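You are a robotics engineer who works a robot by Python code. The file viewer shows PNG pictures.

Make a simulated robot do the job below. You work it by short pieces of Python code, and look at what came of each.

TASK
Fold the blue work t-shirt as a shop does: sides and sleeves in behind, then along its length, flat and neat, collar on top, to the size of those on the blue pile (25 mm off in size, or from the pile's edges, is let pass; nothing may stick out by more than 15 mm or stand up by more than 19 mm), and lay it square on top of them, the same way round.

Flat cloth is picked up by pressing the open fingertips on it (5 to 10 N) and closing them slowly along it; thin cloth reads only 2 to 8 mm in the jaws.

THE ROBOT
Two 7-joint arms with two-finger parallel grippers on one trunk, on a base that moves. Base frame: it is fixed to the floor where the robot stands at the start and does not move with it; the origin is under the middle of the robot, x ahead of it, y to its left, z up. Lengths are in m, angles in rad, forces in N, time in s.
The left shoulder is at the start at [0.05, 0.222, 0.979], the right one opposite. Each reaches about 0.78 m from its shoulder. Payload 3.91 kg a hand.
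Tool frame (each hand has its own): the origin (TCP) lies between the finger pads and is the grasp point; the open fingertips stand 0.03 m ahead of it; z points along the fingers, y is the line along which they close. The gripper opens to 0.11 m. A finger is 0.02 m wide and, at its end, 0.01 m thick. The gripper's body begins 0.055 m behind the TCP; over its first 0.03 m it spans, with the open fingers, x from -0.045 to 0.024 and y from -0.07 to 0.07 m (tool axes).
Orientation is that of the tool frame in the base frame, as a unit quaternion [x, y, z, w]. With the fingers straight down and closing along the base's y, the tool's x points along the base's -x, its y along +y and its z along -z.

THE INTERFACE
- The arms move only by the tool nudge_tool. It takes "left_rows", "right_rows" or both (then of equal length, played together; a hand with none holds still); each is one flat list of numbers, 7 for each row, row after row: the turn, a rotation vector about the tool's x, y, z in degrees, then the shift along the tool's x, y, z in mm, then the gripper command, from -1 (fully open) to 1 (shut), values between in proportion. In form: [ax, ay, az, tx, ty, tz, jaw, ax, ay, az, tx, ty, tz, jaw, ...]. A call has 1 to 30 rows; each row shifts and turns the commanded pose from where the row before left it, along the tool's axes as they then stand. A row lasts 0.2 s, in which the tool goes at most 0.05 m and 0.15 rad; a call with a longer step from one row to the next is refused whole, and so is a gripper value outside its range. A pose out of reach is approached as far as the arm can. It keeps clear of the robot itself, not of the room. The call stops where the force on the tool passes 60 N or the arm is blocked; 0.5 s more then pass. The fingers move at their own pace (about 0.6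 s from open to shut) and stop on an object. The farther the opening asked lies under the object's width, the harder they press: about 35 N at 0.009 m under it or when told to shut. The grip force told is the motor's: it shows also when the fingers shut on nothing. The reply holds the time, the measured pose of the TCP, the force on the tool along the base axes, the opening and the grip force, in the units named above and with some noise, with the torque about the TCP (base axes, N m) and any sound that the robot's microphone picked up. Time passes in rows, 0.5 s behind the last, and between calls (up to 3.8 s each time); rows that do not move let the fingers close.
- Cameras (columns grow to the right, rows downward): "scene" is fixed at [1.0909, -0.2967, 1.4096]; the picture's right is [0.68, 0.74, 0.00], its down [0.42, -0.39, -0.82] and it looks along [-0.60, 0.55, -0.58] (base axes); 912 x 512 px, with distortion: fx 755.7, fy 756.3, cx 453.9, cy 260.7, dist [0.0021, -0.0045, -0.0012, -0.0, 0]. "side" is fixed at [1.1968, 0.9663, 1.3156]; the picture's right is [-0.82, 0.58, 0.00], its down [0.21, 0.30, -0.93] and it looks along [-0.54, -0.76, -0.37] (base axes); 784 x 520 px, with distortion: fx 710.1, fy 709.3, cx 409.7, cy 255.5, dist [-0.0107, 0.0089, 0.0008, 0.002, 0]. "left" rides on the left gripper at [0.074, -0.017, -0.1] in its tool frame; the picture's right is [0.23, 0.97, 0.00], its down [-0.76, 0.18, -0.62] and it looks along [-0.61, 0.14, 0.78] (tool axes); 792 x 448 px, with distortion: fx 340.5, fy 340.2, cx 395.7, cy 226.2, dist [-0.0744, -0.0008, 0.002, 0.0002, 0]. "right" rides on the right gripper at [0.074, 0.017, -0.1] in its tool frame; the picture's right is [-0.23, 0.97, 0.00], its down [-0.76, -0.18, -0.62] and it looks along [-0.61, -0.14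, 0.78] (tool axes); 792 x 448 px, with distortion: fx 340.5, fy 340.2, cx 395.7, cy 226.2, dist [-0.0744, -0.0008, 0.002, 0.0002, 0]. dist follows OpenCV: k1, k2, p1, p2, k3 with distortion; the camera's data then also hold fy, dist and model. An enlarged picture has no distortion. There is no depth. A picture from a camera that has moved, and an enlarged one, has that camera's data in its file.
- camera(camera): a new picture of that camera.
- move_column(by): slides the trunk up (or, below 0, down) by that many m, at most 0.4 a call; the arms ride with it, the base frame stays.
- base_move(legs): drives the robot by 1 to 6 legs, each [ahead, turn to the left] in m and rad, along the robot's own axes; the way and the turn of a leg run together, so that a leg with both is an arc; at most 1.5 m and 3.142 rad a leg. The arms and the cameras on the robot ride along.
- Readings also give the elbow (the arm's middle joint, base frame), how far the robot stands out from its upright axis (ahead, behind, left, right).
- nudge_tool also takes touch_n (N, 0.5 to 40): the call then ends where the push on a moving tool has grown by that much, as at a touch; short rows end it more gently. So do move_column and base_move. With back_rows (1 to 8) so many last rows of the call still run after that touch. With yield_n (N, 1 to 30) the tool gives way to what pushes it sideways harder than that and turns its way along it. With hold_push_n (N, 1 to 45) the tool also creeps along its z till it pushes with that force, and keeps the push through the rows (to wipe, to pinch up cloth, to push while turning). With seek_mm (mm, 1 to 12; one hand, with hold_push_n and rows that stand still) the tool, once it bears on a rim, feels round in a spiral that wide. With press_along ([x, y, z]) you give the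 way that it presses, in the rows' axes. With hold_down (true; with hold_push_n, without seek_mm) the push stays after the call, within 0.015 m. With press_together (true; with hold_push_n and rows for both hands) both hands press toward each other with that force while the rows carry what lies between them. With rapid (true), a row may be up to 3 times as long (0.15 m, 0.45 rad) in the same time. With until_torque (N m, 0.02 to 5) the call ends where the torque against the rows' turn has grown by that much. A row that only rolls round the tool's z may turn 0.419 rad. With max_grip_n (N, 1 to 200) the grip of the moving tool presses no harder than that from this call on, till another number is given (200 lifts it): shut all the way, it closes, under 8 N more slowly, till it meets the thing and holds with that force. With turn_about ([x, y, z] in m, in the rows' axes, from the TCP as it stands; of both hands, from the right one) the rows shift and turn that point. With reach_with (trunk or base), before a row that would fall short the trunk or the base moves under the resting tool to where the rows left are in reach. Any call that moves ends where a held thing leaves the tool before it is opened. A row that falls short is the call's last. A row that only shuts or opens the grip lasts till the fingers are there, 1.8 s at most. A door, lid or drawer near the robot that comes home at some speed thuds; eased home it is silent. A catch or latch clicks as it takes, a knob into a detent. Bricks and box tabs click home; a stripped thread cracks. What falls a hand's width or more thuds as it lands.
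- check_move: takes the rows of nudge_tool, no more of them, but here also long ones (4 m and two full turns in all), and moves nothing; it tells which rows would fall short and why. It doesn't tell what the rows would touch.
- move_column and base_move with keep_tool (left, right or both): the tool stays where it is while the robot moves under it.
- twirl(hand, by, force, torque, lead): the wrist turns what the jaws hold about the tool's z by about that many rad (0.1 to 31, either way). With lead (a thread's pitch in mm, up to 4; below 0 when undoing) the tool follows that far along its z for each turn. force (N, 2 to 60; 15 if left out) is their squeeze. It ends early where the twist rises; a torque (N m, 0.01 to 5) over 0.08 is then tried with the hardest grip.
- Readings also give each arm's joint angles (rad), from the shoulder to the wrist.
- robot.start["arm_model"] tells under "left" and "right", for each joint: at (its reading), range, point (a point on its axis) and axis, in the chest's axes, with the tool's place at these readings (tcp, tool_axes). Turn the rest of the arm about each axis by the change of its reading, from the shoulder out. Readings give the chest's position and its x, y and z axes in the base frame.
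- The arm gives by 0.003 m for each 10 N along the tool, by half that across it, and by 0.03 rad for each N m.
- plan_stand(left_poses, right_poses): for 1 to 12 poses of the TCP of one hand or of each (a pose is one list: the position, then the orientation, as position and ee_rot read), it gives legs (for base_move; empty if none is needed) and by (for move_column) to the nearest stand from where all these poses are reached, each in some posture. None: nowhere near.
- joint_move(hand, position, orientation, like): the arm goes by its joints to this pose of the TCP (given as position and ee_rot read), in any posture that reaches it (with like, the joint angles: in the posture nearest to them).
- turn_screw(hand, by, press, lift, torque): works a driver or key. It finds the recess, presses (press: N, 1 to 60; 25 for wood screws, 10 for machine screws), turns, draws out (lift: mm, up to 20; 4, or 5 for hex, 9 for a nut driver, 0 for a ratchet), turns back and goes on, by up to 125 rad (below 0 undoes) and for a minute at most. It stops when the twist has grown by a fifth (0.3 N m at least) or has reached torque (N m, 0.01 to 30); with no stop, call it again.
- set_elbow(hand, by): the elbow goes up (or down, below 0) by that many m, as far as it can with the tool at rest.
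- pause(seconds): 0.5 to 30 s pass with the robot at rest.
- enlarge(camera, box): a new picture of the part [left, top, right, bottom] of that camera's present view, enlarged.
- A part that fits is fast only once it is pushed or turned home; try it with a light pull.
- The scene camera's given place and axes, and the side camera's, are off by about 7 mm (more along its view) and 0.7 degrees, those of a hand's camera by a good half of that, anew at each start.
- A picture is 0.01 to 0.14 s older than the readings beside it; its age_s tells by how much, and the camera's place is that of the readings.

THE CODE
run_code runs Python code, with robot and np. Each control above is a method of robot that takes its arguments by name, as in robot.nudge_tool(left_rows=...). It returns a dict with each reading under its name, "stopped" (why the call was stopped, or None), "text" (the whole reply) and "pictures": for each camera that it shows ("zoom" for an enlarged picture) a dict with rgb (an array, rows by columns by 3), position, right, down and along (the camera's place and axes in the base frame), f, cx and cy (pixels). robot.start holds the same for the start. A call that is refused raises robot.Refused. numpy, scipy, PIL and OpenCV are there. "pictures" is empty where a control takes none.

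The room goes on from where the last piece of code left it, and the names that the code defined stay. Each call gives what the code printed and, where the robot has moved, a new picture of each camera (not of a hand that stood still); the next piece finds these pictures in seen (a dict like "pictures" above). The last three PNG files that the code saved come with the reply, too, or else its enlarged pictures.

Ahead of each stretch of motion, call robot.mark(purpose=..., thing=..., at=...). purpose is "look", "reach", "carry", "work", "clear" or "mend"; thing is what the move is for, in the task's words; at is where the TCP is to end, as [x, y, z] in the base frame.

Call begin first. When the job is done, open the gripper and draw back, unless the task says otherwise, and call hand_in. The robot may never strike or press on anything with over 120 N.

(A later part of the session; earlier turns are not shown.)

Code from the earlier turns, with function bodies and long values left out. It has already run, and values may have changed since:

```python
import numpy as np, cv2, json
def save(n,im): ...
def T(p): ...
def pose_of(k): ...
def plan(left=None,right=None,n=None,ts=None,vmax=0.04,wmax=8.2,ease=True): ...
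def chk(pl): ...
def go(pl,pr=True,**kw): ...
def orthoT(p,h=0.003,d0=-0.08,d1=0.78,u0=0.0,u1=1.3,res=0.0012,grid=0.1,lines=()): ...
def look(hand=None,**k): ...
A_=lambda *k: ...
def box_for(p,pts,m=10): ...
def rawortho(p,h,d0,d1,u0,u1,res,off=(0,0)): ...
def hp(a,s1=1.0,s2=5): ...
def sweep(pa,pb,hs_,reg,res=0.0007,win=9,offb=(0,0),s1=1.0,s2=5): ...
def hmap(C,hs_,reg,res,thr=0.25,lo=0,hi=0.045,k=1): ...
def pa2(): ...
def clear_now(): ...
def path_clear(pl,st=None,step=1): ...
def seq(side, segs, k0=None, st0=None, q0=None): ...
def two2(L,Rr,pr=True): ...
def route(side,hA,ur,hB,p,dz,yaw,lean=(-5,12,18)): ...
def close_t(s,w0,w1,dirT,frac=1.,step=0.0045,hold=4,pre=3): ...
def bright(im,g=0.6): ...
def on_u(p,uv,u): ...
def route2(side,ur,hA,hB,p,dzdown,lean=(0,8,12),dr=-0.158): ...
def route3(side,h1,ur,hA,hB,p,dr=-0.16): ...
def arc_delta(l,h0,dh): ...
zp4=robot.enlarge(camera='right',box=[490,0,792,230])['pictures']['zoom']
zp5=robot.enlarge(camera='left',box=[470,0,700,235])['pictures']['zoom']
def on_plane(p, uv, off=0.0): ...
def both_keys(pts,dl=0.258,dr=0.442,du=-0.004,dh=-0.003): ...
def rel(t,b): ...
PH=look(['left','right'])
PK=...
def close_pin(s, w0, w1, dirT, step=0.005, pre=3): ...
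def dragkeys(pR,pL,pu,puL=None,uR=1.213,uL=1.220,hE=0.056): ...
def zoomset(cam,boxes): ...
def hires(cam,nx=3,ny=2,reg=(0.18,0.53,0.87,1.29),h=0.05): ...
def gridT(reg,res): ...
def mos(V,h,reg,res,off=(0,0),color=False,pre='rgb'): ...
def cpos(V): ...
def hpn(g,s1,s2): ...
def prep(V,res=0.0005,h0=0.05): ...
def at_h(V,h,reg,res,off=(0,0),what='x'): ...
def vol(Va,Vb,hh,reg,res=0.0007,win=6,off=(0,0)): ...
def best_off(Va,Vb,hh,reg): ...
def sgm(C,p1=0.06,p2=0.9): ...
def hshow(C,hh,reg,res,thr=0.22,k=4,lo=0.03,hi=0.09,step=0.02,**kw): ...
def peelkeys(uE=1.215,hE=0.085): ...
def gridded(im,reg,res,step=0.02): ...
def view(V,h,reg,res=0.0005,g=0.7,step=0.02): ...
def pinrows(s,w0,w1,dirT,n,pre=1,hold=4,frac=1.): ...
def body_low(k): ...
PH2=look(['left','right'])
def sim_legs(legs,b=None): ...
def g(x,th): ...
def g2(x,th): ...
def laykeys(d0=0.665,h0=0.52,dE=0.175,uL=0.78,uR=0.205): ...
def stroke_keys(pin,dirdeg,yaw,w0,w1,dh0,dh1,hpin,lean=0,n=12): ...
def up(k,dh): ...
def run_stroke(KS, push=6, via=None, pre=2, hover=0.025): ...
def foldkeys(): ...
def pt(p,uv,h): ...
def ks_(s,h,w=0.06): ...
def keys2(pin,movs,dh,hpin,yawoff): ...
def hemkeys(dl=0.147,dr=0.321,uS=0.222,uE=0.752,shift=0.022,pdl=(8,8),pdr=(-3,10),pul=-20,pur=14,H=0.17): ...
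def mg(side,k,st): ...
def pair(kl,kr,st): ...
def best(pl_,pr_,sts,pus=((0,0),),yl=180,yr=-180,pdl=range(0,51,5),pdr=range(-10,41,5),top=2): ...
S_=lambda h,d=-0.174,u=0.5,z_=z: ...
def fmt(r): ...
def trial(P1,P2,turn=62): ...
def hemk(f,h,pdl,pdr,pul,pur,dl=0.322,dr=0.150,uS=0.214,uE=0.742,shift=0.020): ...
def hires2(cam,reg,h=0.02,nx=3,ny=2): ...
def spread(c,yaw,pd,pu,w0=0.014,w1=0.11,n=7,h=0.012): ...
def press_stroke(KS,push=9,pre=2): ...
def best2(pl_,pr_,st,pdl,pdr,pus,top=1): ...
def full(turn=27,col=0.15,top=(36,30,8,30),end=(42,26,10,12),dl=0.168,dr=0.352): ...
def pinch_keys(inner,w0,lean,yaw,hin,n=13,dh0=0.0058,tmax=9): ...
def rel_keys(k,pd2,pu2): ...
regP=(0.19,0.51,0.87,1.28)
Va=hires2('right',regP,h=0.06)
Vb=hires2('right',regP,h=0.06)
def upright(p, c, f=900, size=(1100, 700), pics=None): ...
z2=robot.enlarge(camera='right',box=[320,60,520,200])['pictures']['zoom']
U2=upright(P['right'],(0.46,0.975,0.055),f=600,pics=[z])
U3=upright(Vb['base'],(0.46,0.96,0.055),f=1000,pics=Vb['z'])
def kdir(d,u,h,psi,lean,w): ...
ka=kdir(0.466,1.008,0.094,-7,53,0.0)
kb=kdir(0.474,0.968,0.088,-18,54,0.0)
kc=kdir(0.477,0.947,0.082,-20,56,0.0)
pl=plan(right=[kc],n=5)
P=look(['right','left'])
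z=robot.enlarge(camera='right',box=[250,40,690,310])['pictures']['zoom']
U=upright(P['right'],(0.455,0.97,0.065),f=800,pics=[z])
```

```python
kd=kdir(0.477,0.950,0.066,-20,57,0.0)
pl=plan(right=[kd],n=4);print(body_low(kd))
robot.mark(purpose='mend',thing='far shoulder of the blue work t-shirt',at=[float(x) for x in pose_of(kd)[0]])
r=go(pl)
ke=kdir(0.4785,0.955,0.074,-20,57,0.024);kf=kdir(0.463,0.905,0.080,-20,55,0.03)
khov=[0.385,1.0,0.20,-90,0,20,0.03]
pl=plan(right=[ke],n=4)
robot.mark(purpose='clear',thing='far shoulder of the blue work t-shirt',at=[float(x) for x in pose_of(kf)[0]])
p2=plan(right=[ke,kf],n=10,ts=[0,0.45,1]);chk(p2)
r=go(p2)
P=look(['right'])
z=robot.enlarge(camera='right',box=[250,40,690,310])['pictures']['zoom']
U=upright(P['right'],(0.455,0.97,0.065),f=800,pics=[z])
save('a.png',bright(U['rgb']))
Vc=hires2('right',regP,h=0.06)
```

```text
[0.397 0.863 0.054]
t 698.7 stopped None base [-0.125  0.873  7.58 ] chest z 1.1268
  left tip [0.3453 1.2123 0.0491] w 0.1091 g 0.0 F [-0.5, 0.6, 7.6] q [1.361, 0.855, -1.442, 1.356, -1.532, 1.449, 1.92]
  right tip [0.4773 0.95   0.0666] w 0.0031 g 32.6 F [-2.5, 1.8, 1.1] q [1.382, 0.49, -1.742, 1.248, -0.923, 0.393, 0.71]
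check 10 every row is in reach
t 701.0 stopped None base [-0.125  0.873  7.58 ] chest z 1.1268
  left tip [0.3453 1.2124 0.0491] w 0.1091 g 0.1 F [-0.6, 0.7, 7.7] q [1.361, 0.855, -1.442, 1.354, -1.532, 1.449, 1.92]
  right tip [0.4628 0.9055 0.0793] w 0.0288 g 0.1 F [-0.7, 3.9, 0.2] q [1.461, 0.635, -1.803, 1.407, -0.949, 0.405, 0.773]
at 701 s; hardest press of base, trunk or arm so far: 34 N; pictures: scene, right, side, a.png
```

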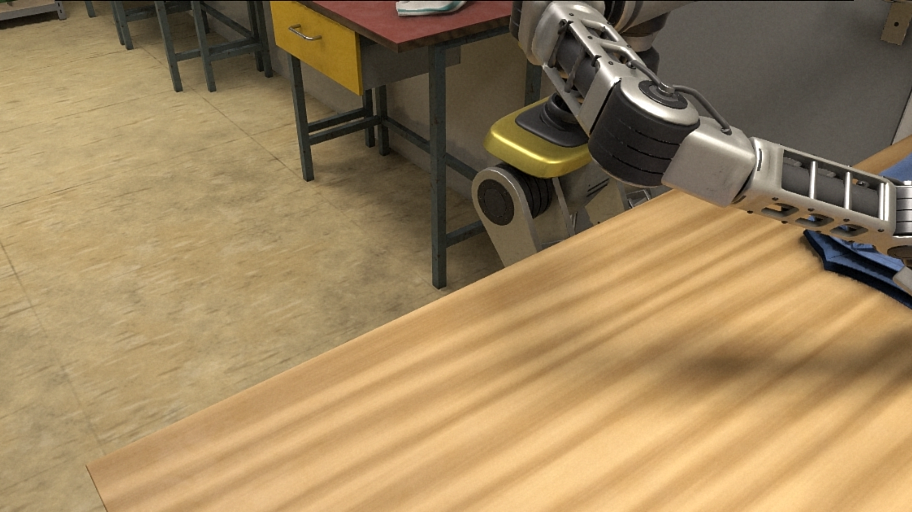

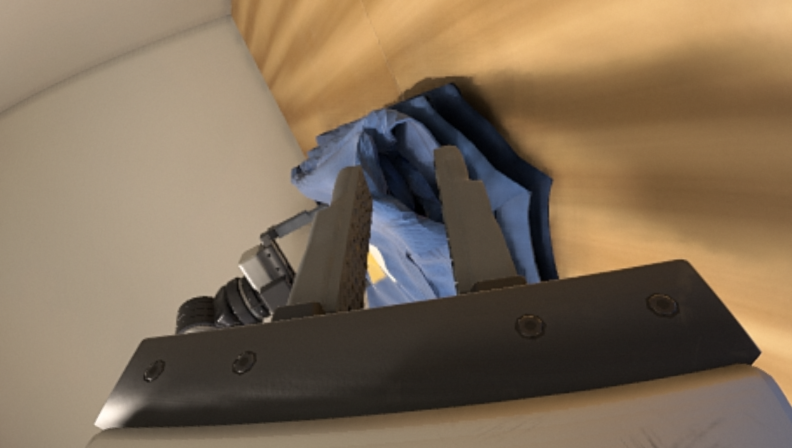

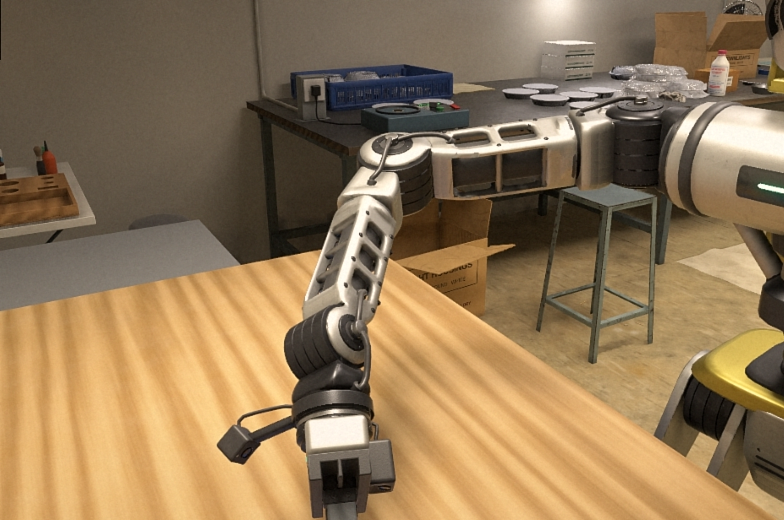

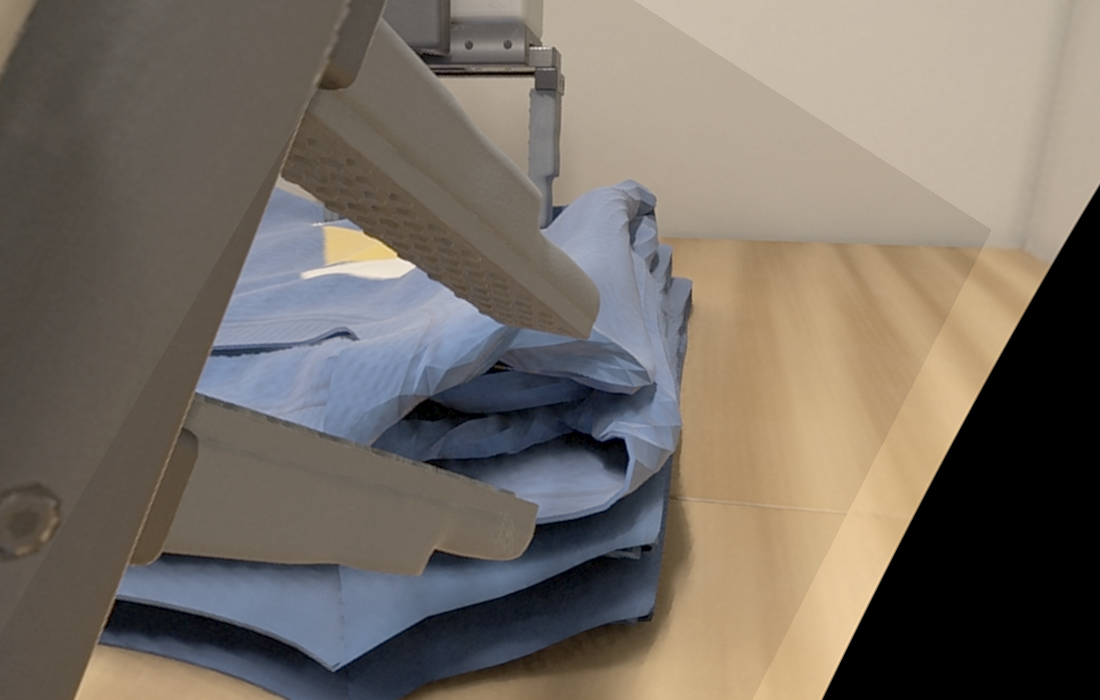

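```python
khov=[0.385,1.0,0.20,-90,0,20,0.03]
pl=plan(right=[kdir(0.44,0.895,0.135,0,45,0.03),khov],ts=[0,0.35,1]);chk(pl);print(path_clear(pl)[-1])
robot.mark(purpose='reach',thing='collar end of the blue work t-shirt',at=[float(x) for x in pose_of(khov)[0]])
r=go(pl)
P=look(['right'])
Vd=hires2('right',regP,h=0.06)
reg=(0.19,0.53,0.87,1.2)
save('a.png',gridded(bright(orthoT(P['right'],0.065,*reg,res=0.0004,grid=0)),reg,0.0004))
save('b.png',robot.enlarge(camera='scene',box=[780,150,912,320])['pictures']['zoom']['rgb'])
```

```text
check 22 every row is in reach
(0.164, 'wrist-cam')
t 705.9 stopped None base [-0.125  0.873  7.58 ] chest z 1.1277
  left tip [0.3455 1.2123 0.0492] w 0.1091 g 0.2 F [-0.7, 1.4, 6.5] q [1.36, 0.855, -1.443, 1.354, -1.532, 1.447, 1.92]
  right tip [0.3848 0.9997 0.2005] w 0.0288 g 0.1 F [0.5, 0.1, -0.2] q [1.808, 0.134, -1.686, 1.131, -1.171, 1.288, -0.469]
at 706 s; hardest press of base, trunk or arm so far: 34 N; pictures: scene, right, side, a.png, b.png
```

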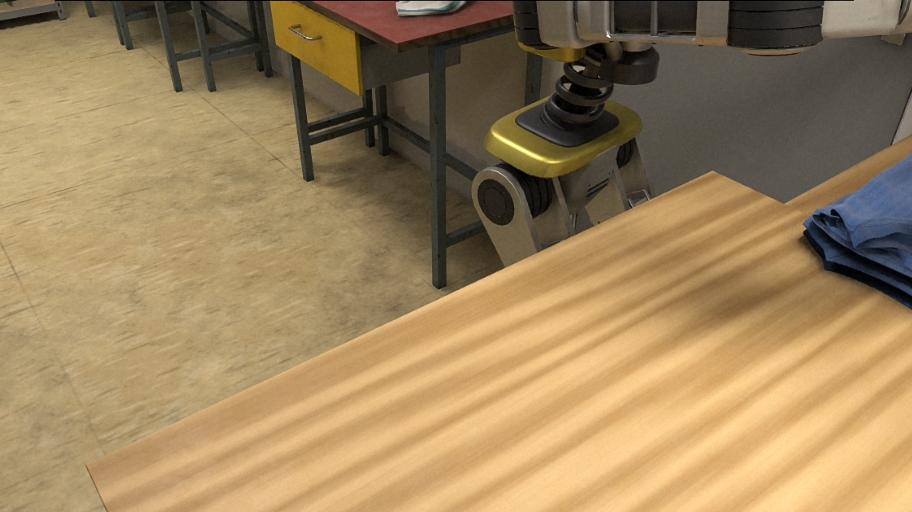

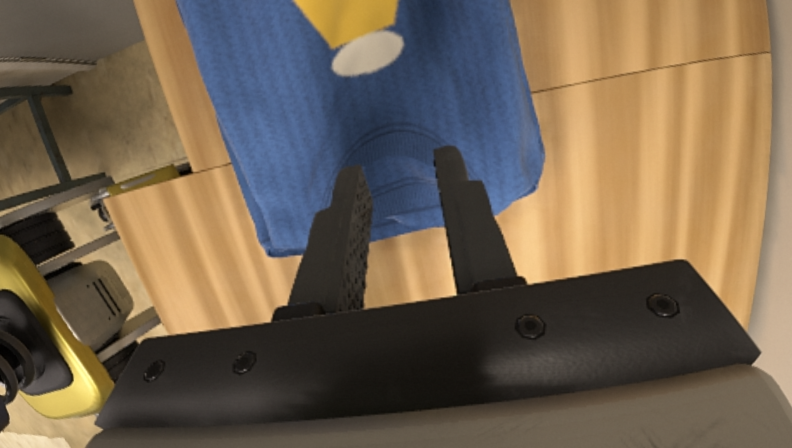

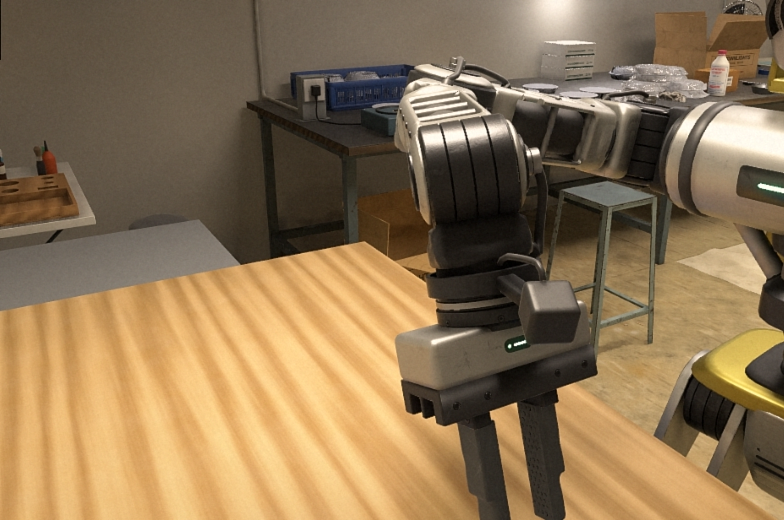

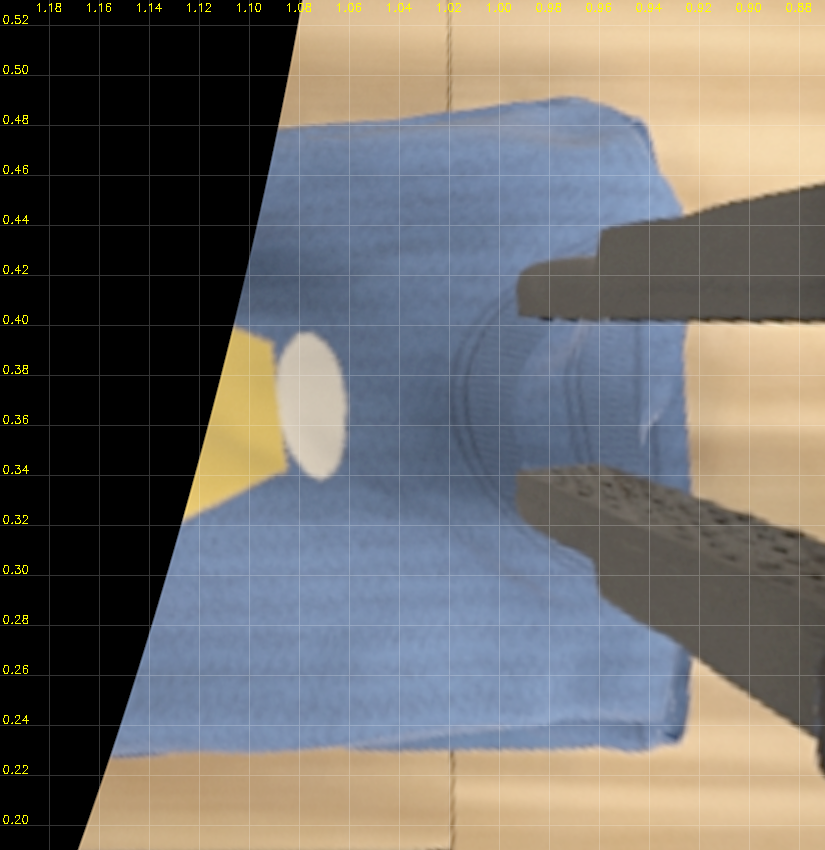

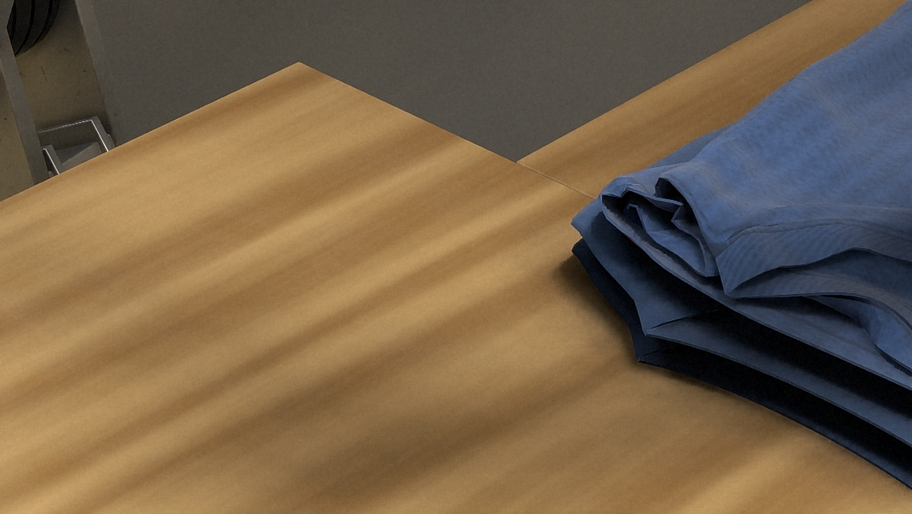

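```python
S0=robot.start['pictures']
print(S0.keys())
im=orthoT(S0['scene'],0.004,-0.05,0.75,0.0,1.0,res=0.001,grid=0.05)
save('a.png',bright(im))
zs=robot.enlarge(camera='scene',box=[790,190,912,310])['pictures']['zoom']
save('b.png',bright(zs['rgb']))
save('c.png',bright(z2['rgb']) if False else gridded(bright(mos(Va,0.06,(0.19,0.53,0.87,1.06),0.0003)),(0.19,0.53,0.87,1.06),0.0003))
```

```text
dict_keys(['scene', 'right', 'left', 'side'])
at 706 s; hardest press of base, trunk or arm so far: 34 N; pictures: a.png, b.png, c.png
```

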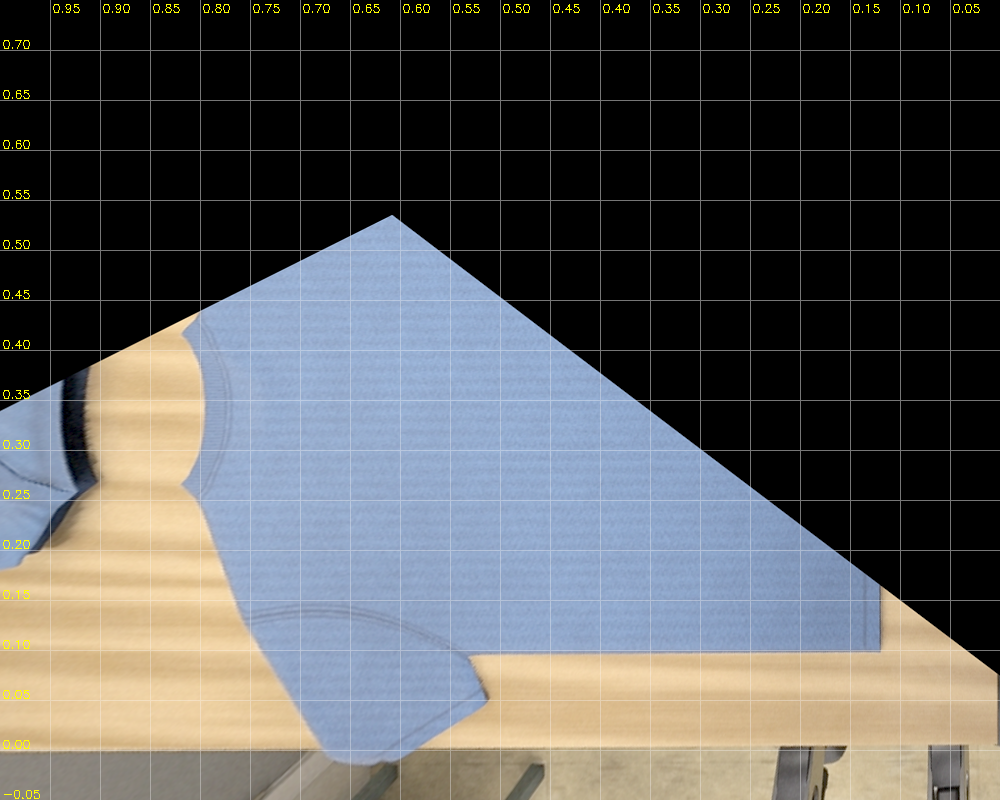

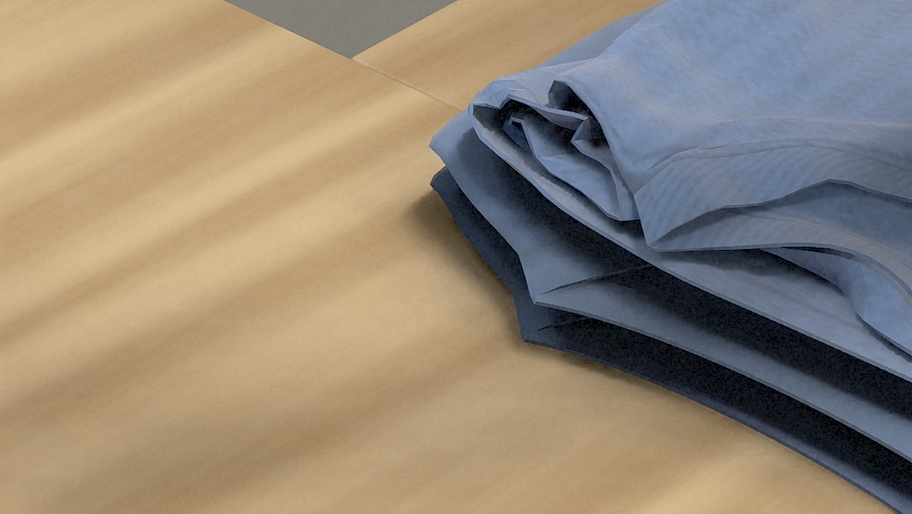

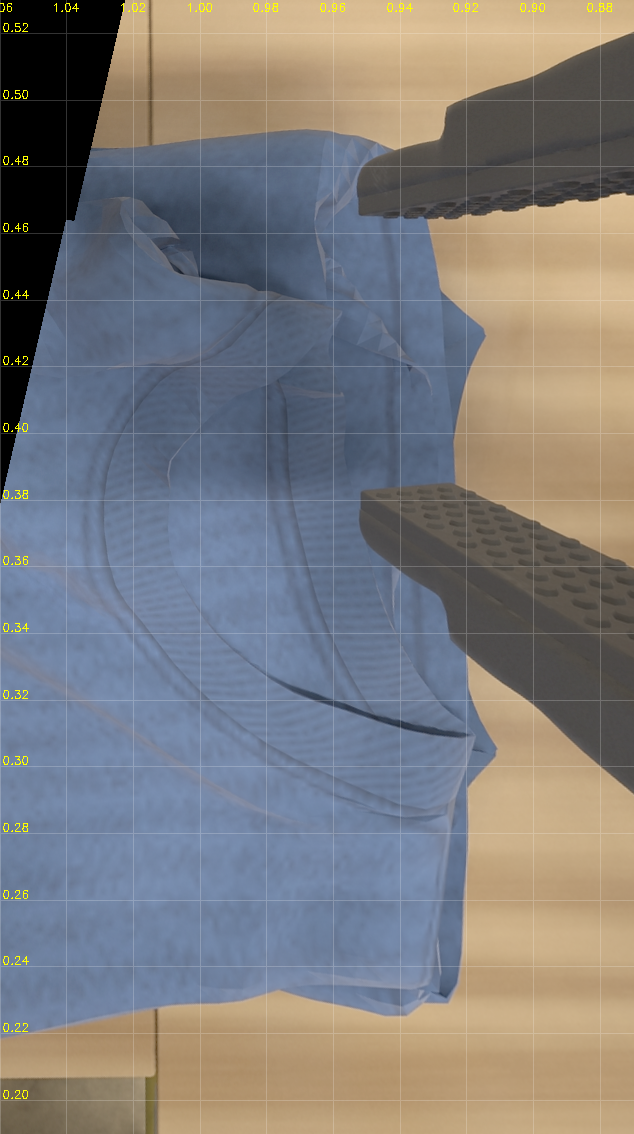

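```python
L_=[]
for k,v in list(globals().items()):
    try:
        if isinstance(v,dict):
            if 'base' in v and isinstance(v['base'],dict): c=T(np.array(v['base']['position']));L_.append((k,'V',c))
            elif 'rgb' in v: c=T(np.array(v['position']));L_.append((k,'p',c))
            else:
                for kk in ('left','right'):
                    if kk in v and isinstance(v[kk],dict):
                        q=v[kk].get('base',v[kk])
                        if 'rgb' in q: L_.append((k+'.'+kk,'P',T(np.array(q['position']))))
    except Exception as e: pass
for k,t,c in L_:
    if c[1]>0.85 and c[0]<0.8: print(k,t,c.round(3))
```

```text
seen.left P [0.327 1.309 0.165]
seen.right P [0.401 1.025 0.348]
sd p [0.615 1.263 0.515]
z2 p [0.528 0.851 0.185]
z3 p [0.447 1.001 0.279]
zu p [0.615 1.263 0.515]
Zb p [0.615 1.263 0.515]
Zd p [0.615 1.263 0.515]
P.right P [0.401 1.025 0.348]
Z2 p [0.615 1.263 0.515]
d0_ p [0.615 1.263 0.515]
zd4 p [0.615 1.263 0.515]
PA p [0.447 1.001 0.279]
zd5 p [0.615 1.263 0.515]
zd7 p [0.615 1.263 0.515]
zd8 p [0.615 1.263 0.515]
z1 p [0.447 1.001 0.279]
zd9 p [0.615 1.263 0.515]
D_ p [0.615 1.263 0.515]
PF.left P [-0.126  1.061  0.553]
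PF.right P [0.019 1.21  0.553]
zp4 p [0.019 1.21  0.553]
zp5 p [-0.126  1.061  0.553]
zd10 p [0.615 1.263 0.515]
PH.left P [0.228 0.943 0.451]
PH.right P [0.435 0.905 0.449]
zl11 p [0.228 0.943 0.451]
zr11 p [0.435 0.905 0.449]
PI.left P [0.229 1.043 0.37 ]
PI.right P [0.438 1.005 0.364]
zr12 p [0.438 1.005 0.364]
zl12 p [0.229 1.043 0.37 ]
PK.left P [0.222 0.904 0.364]
PK.right P [0.429 0.865 0.367]
zr14 p [0.429 0.865 0.367]
zd14 p [0.615 1.263 0.515]
zl14 p [0.222 0.904 0.364]
PM.left P [0.228 1.046 0.222]
PO.left P [0.228 1.045 0.221]
PP.left P [0.228 1.045 0.221]
PQ.right P [0.477 0.892 0.18 ]
PS.left P [0.229 1.043 0.221]
PS.right P [0.438 1.055 0.248]
pa_ p [0.438 1.055 0.248]
pb_ p [0.44  1.039 0.201]
PU.left P [0.229 1.043 0.221]
PU.right P [0.44  1.022 0.202]
PV.left P [0.209 1.214 0.214]
PV.right P [0.417 1.149 0.208]
zlV p [0.209 1.214 0.214]
PW.left P [0.209 1.231 0.202]
PW.right P [0.413 1.167 0.2  ]
zlW p [0.209 1.231 0.202]
PX.left P [0.212 1.256 0.203]
PX.right P [0.424 1.183 0.192]
PY.left P [0.183 1.232 0.294]
PY.right P [0.379 1.088 0.302]
ZLY p [0.183 1.232 0.294]
ZRY p [0.379 1.088 0.302]
px_ p [0.212 1.256 0.203]
VL1 V [0.183 1.232 0.294]
VR1 V [0.379 1.088 0.302]
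VR2 V [0.272 1.014 0.3  ]
PZ.left P [0.22  0.946 0.225]
PZ.right P [0.474 0.909 0.222]
PA2.left P [0.217 0.996 0.26 ]
PA2.right P [0.467 0.963 0.257]
PB2.left P [0.203 1.169 0.35 ]
PB2.right P [0.45  1.109 0.344]
zlB2 p [0.203 1.169 0.35 ]
zrB2 p [0.45  1.109 0.344]
VL3 V [0.203 1.169 0.35 ]
VR3 V [0.45  1.109 0.344]
PC2.left P [0.204 1.26  0.254]
PC2.right P [0.441 1.185 0.23 ]
VL4 V [0.203 1.26  0.254]
VR4 V [0.467 0.903 0.263]
zrD2 p [0.467 0.903 0.263]
PD2.left P [0.206 1.251 0.23 ]
PE2.left P [0.215 1.05  0.228]
zd p [0.615 1.263 0.515]
PF2.left P [0.223 1.279 0.22 ]
PG2.left P [0.224 1.279 0.22 ]
PH2.left P [0.239 1.182 0.7  ]
zdK p [0.615 1.263 0.515]
z4 p [0.218 0.999 0.321]
z2o p [0.615 1.263 0.515]
z7 p [0.372 0.89  0.207]
VV.left P [0.373 0.89  0.206]
V1 V [0.402 1.056 0.359]
VL V [0.327 1.309 0.165]
Pa.right P [0.445 1.028 0.202]
Va V [0.447 1.001 0.279]
Vb V [0.528 0.851 0.185]
Ub p [0.528 0.851 0.185]
U2 p [0.531 0.924 0.138]
U3 p [0.528 0.851 0.185]
Vd V [0.401 1.025 0.348]
at 706 s; hardest press of base, trunk or arm so far: 34 N; pictures: none, as the robot has not moved
```

```python
reg=(0.17,0.53,0.86,1.29)
save('a.png',gridded(bright(orthoT(PH2['left'],0.04,*reg,res=0.0005,grid=0)),reg,0.0005))
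a=mos(Vd,0.06,reg,0.0005);VLn=hires2('left',regP,h=0.05);b=mos(VLn,0.052,reg,0.0005)
us=reg[3]-np.arange(a.shape[1])*0.0005
a[:,us>1.15]=b[:,us>1.15]
save('b.png',gridded(bright(a.astype(np.uint8)),reg,0.0005))
```

```text
at 706 s; hardest press of base, trunk or arm so far: 34 N; pictures: a.png, b.png
```

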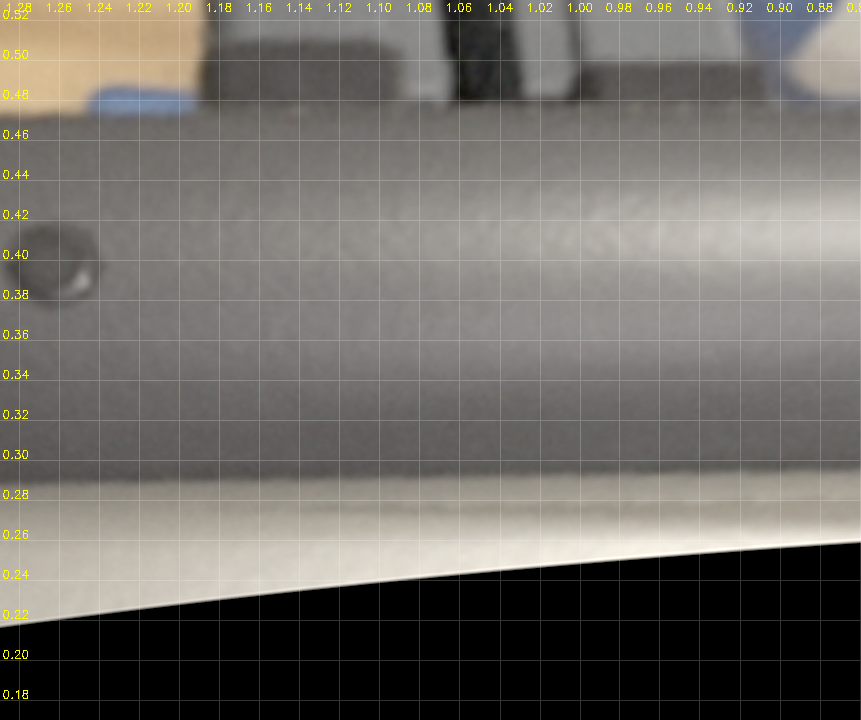

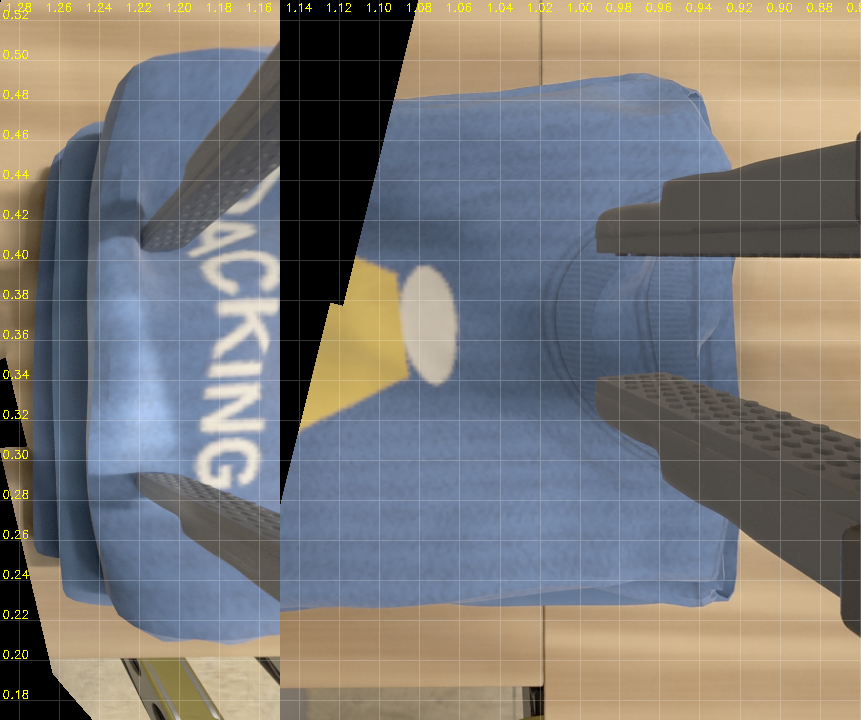

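```python
reg=(0.17,0.53,0.86,1.29)
ims=[]
for p in [zp4,zp5,PH['left'],PH['right'],PK['left'],PK['right']]:
    ims.append(gridded(bright(orthoT(p,0.04,*reg,res=0.001,grid=0)),reg,0.001,0.05))
save('a.png',np.vstack([np.hstack(ims[:3]),np.hstack(ims[3:])]))
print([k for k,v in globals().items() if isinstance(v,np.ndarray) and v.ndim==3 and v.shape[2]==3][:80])
import os,glob;print(sorted(glob.glob('*.png'))[:50])
```

```text
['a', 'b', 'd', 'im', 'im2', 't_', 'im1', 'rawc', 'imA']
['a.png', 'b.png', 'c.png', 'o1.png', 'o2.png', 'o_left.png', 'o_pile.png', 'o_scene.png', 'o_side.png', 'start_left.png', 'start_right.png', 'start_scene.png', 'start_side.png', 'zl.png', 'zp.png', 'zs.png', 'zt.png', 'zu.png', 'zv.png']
at 706 s; hardest press of base, trunk or arm so far: 34 N; pictures: a.png
```

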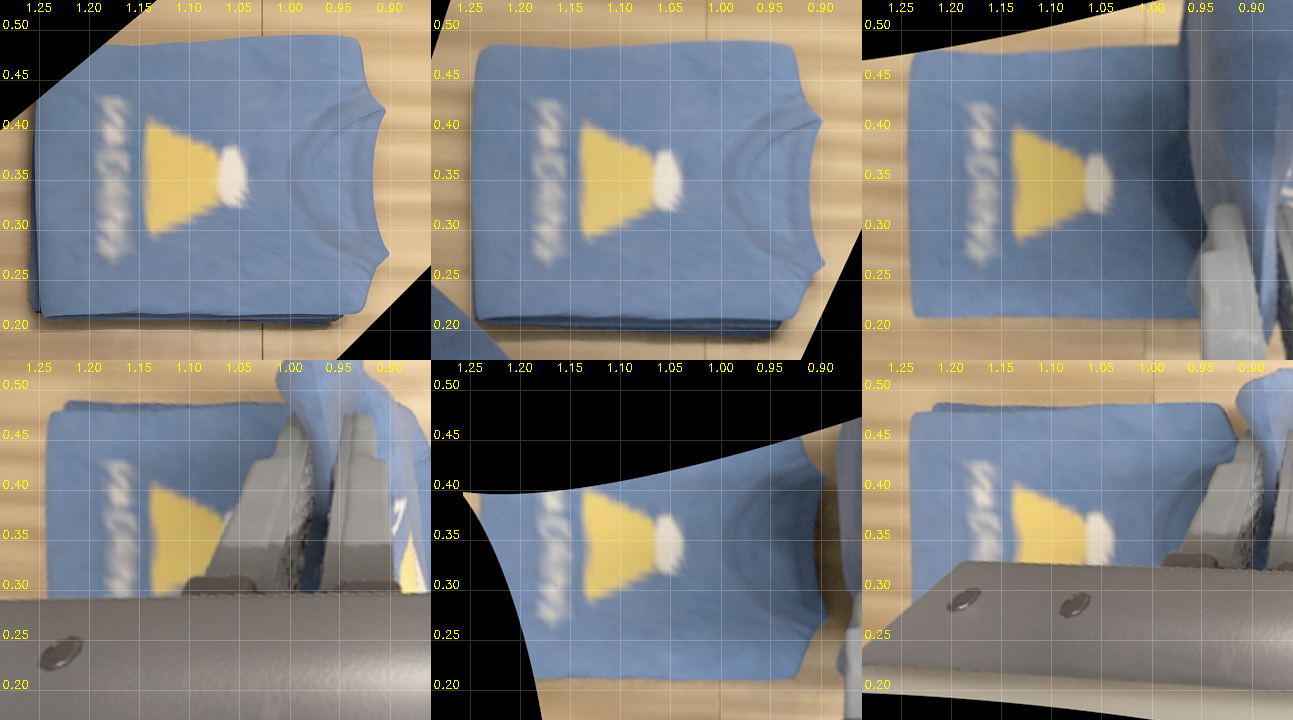

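```python
def kdir0(d,u,h,psi,lean,w): return [d,u,h,psi,-lean*np.sin(np.radians(psi)),lean*np.cos(np.radians(psi)),w]
for psi in (0,-10):
  kn=kdir0(0.245,0.885,0.105,psi,50,0.04)
  pl=plan(right=[kn]);chk(pl);o=path_clear(pl);print(o[:6],o[-1])
print(robot.start['arm_model']['right'][6] if isinstance(robot.start['arm_model']['right'],list) else robot.start['arm_model']['right'].keys())
```

```text
check 15 every row is in reach
('margins', 0.72, 0.34, 'D', np.float64(0.478), np.float64(0.502)) (0.167, 'wrist-cam')
check 14 every row is in reach
('margins', 0.72, 0.23, 'D', np.float64(0.478), np.float64(0.5)) (0.167, 'wrist-cam')
dict_keys(['at', 'range', 'point', 'axis', 'slides', 'tcp', 'tool_axes'])
at 706 s; hardest press of base, trunk or arm so far: 34 N; pictures: scene, side
```

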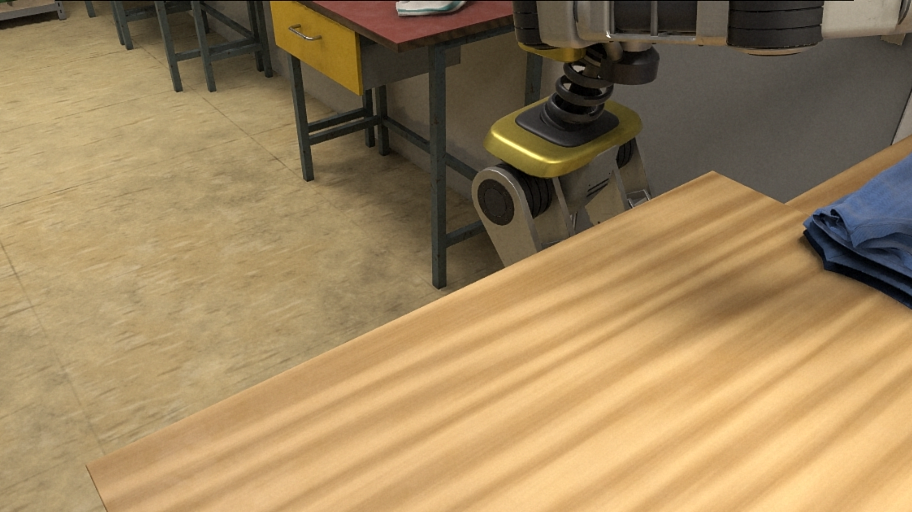

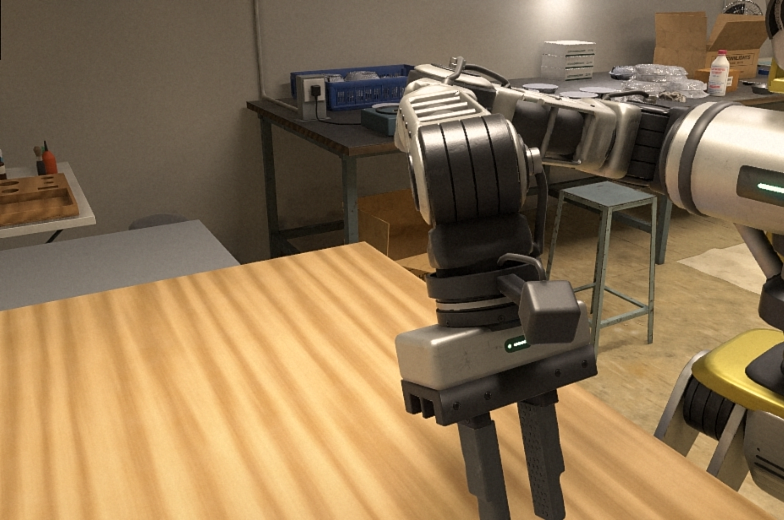

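```python
kw1=[0.295,1.0,0.185,-72,0,24,0.035];kw2=kdir0(0.215,0.93,0.135,-5,42,0.04)
robot.mark(purpose='reach',thing='near shoulder of the blue work t-shirt',at=[float(x) for x in pose_of(kdir0(0.245,0.885,0.105,0,50,0.04))[0]])
pl=plan(right=[kw1]);r=go(pl,pr=False)
Ve=hires2('right',regP,h=0.06)
pl=plan(right=[kw2]);chk(pl);r=go(pl)
Vf=hires2('right',regP,h=0.06)
P=look(['right'])
U=upright(P['right'],(0.27,1.03,0.06),f=1000,pics=Vf['z'])
save('a.png',bright(U['rgb']))
hh=np.arange(0.036,0.1,0.0015);reg=(0.2,0.5,0.89,1.16)
prep(Vd,h0=0.06);prep(Ve,h0=0.06);off,sc=best_off(Vd,Ve,hh[::2],reg);print(off,sc)
C=vol(Vd,Ve,hh,reg,off=off);im,Hm,S=hshow(C,hh,reg,0.0007);save('b.png',im)
save('c.png',gridded(bright(mos(Ve,0.06,(0.19,0.53,0.87,1.2),0.0004).astype(np.uint8)),(0.19,0.53,0.87,1.2),0.0004))
```

```text
check 11 every row is in reach
t 709.7 stopped None base [-0.125  0.873  7.58 ] chest z 1.1271
  left tip [0.3455 1.2124 0.049 ] w 0.1091 g 0.1 F [-1.7, 1.4, 8.3] q [1.361, 0.853, -1.442, 1.354, -1.532, 1.447, 1.92]
  right tip [0.2149 0.9301 0.136 ] w 0.0406 g 0.0 F [-1.3, 1.8, -0.2] q [1.637, 0.764, -1.749, 2.274, -1.777, 0.716, -1.339]
[-0.00006354  0.0007473 ] [ 2  3  4  4  4  8 43 67 28  7  5  4  4  3  3  3  3]
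at 710 s; hardest press of base, trunk or arm so far: 34 N; pictures: scene, right, side, a.png, b.png, c.png
```

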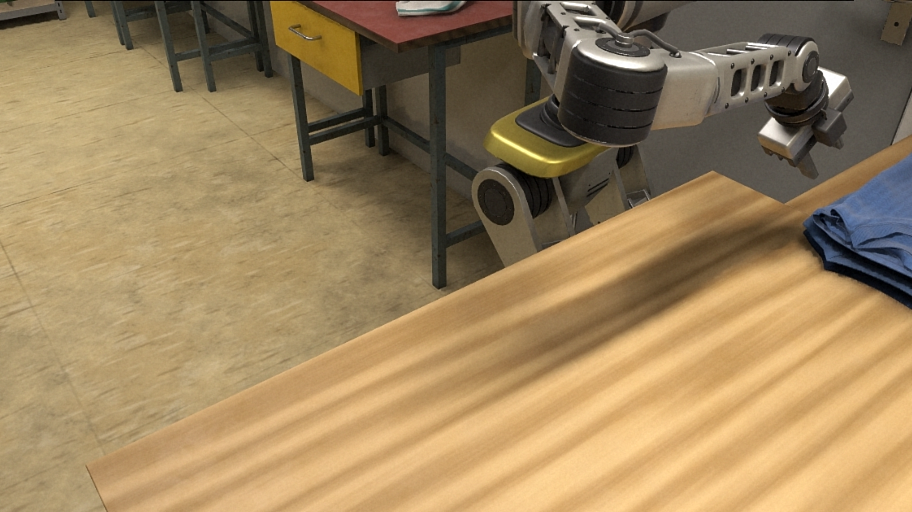

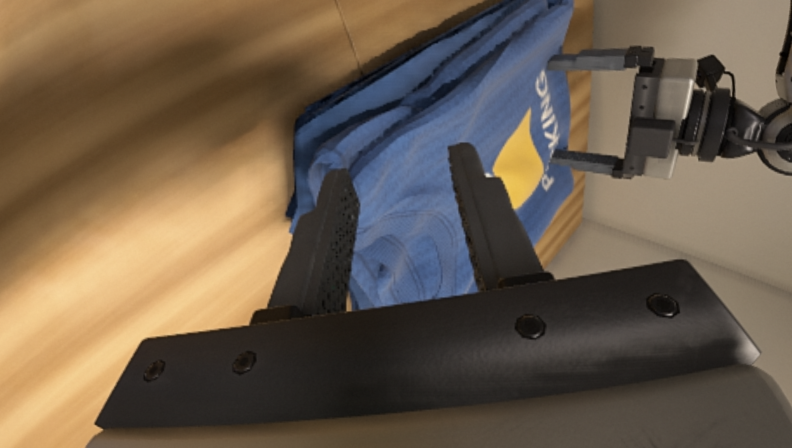

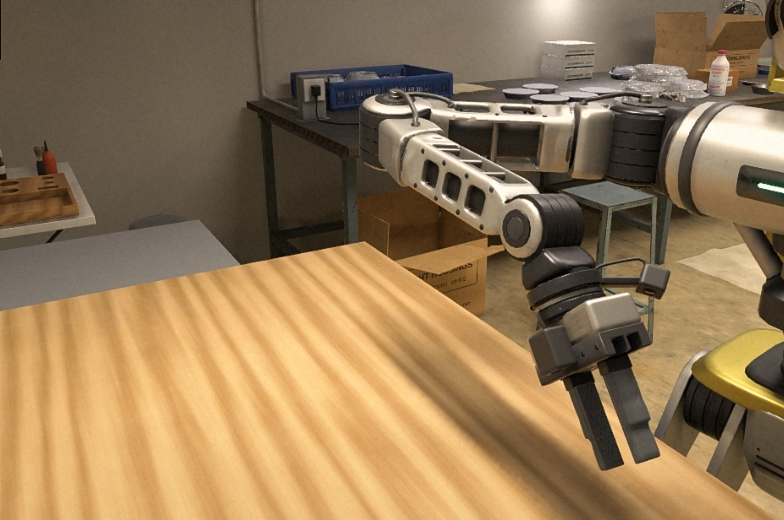

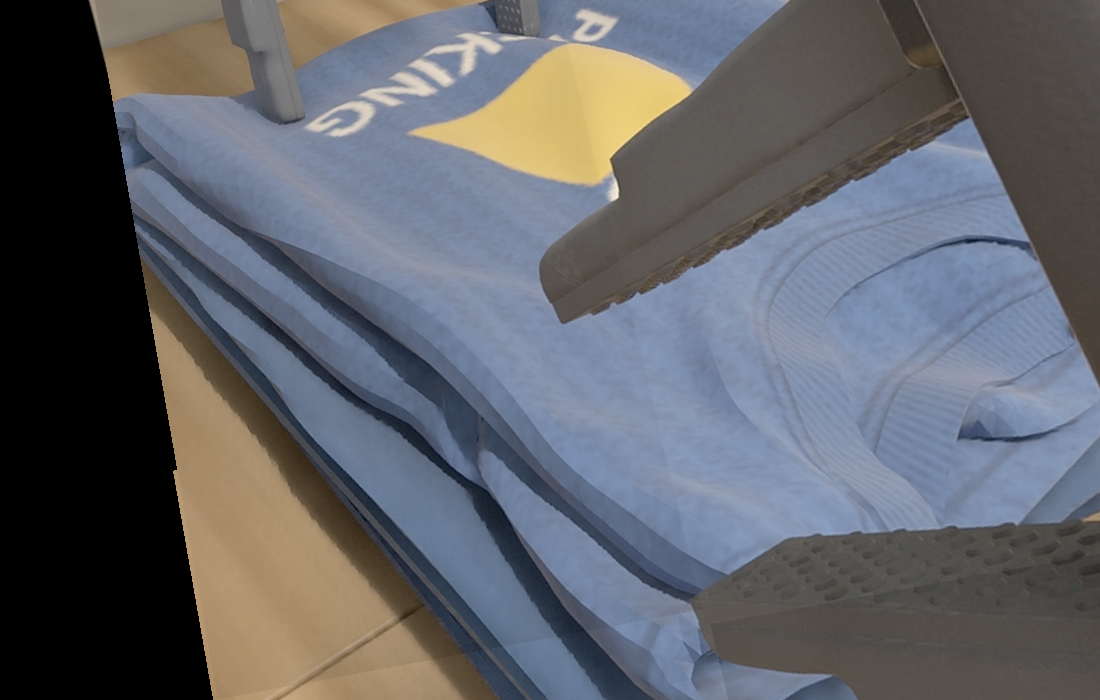

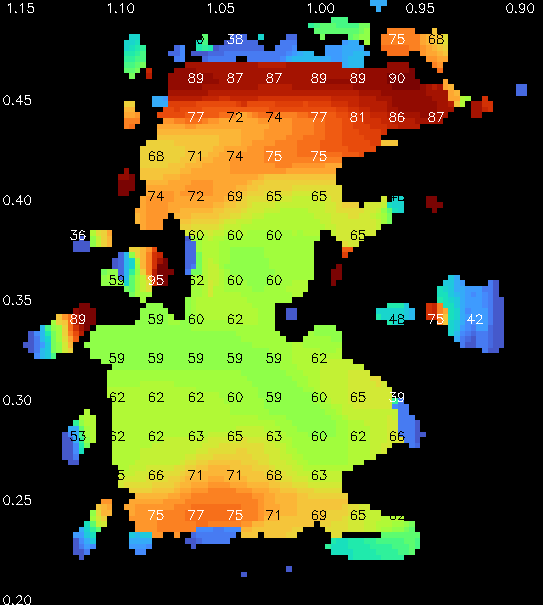

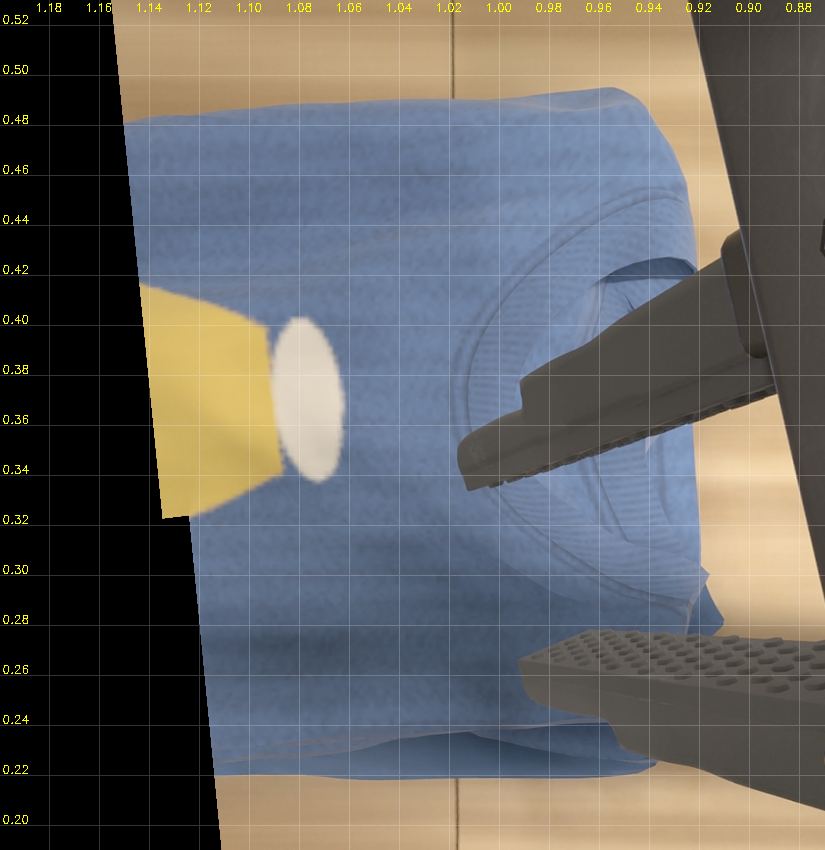

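```python
kn=kdir0(0.25,0.893,0.088,0,54,0.036)
pl=plan(right=[kn]);chk(pl);print(body_low(kn));r=go(pl)
P=look(['right'])
Vg=hires2('right',regP,h=0.06)
z=robot.enlarge(camera='right',box=[260,60,520,260])['pictures']['zoom']
Ug_=upright(P['right'],(0.26,0.95,0.06),f=1100,pics=Vg['z']+[z])
save('a.png',bright(Ug_['rgb']))
zs=robot.enlarge(camera='scene',box=[790,170,912,290])['pictures']['zoom']
save('b.png',bright(zs['rgb']))
```

```text
check 2 every row is in reach
[0.295 0.783 0.081]
t 711.3 stopped None base [-0.125  0.873  7.58 ] chest z 1.1271
  left tip [0.3457 1.2124 0.0492] w 0.1091 g 0.0 F [-2.6, 1.7, 8.0] q [1.361, 0.853, -1.443, 1.353, -1.532, 1.449, 1.92]
  right tip [0.2498 0.8935 0.0884] w 0.0357 g 0.1 F [-1.4, 2.3, 0.2] q [1.398, 0.963, -1.768, 2.117, -1.389, 0.452, -2.121]
at 711 s; hardest press of base, trunk or arm so far: 34 N; pictures: scene, right, side, a.png, b.png
```

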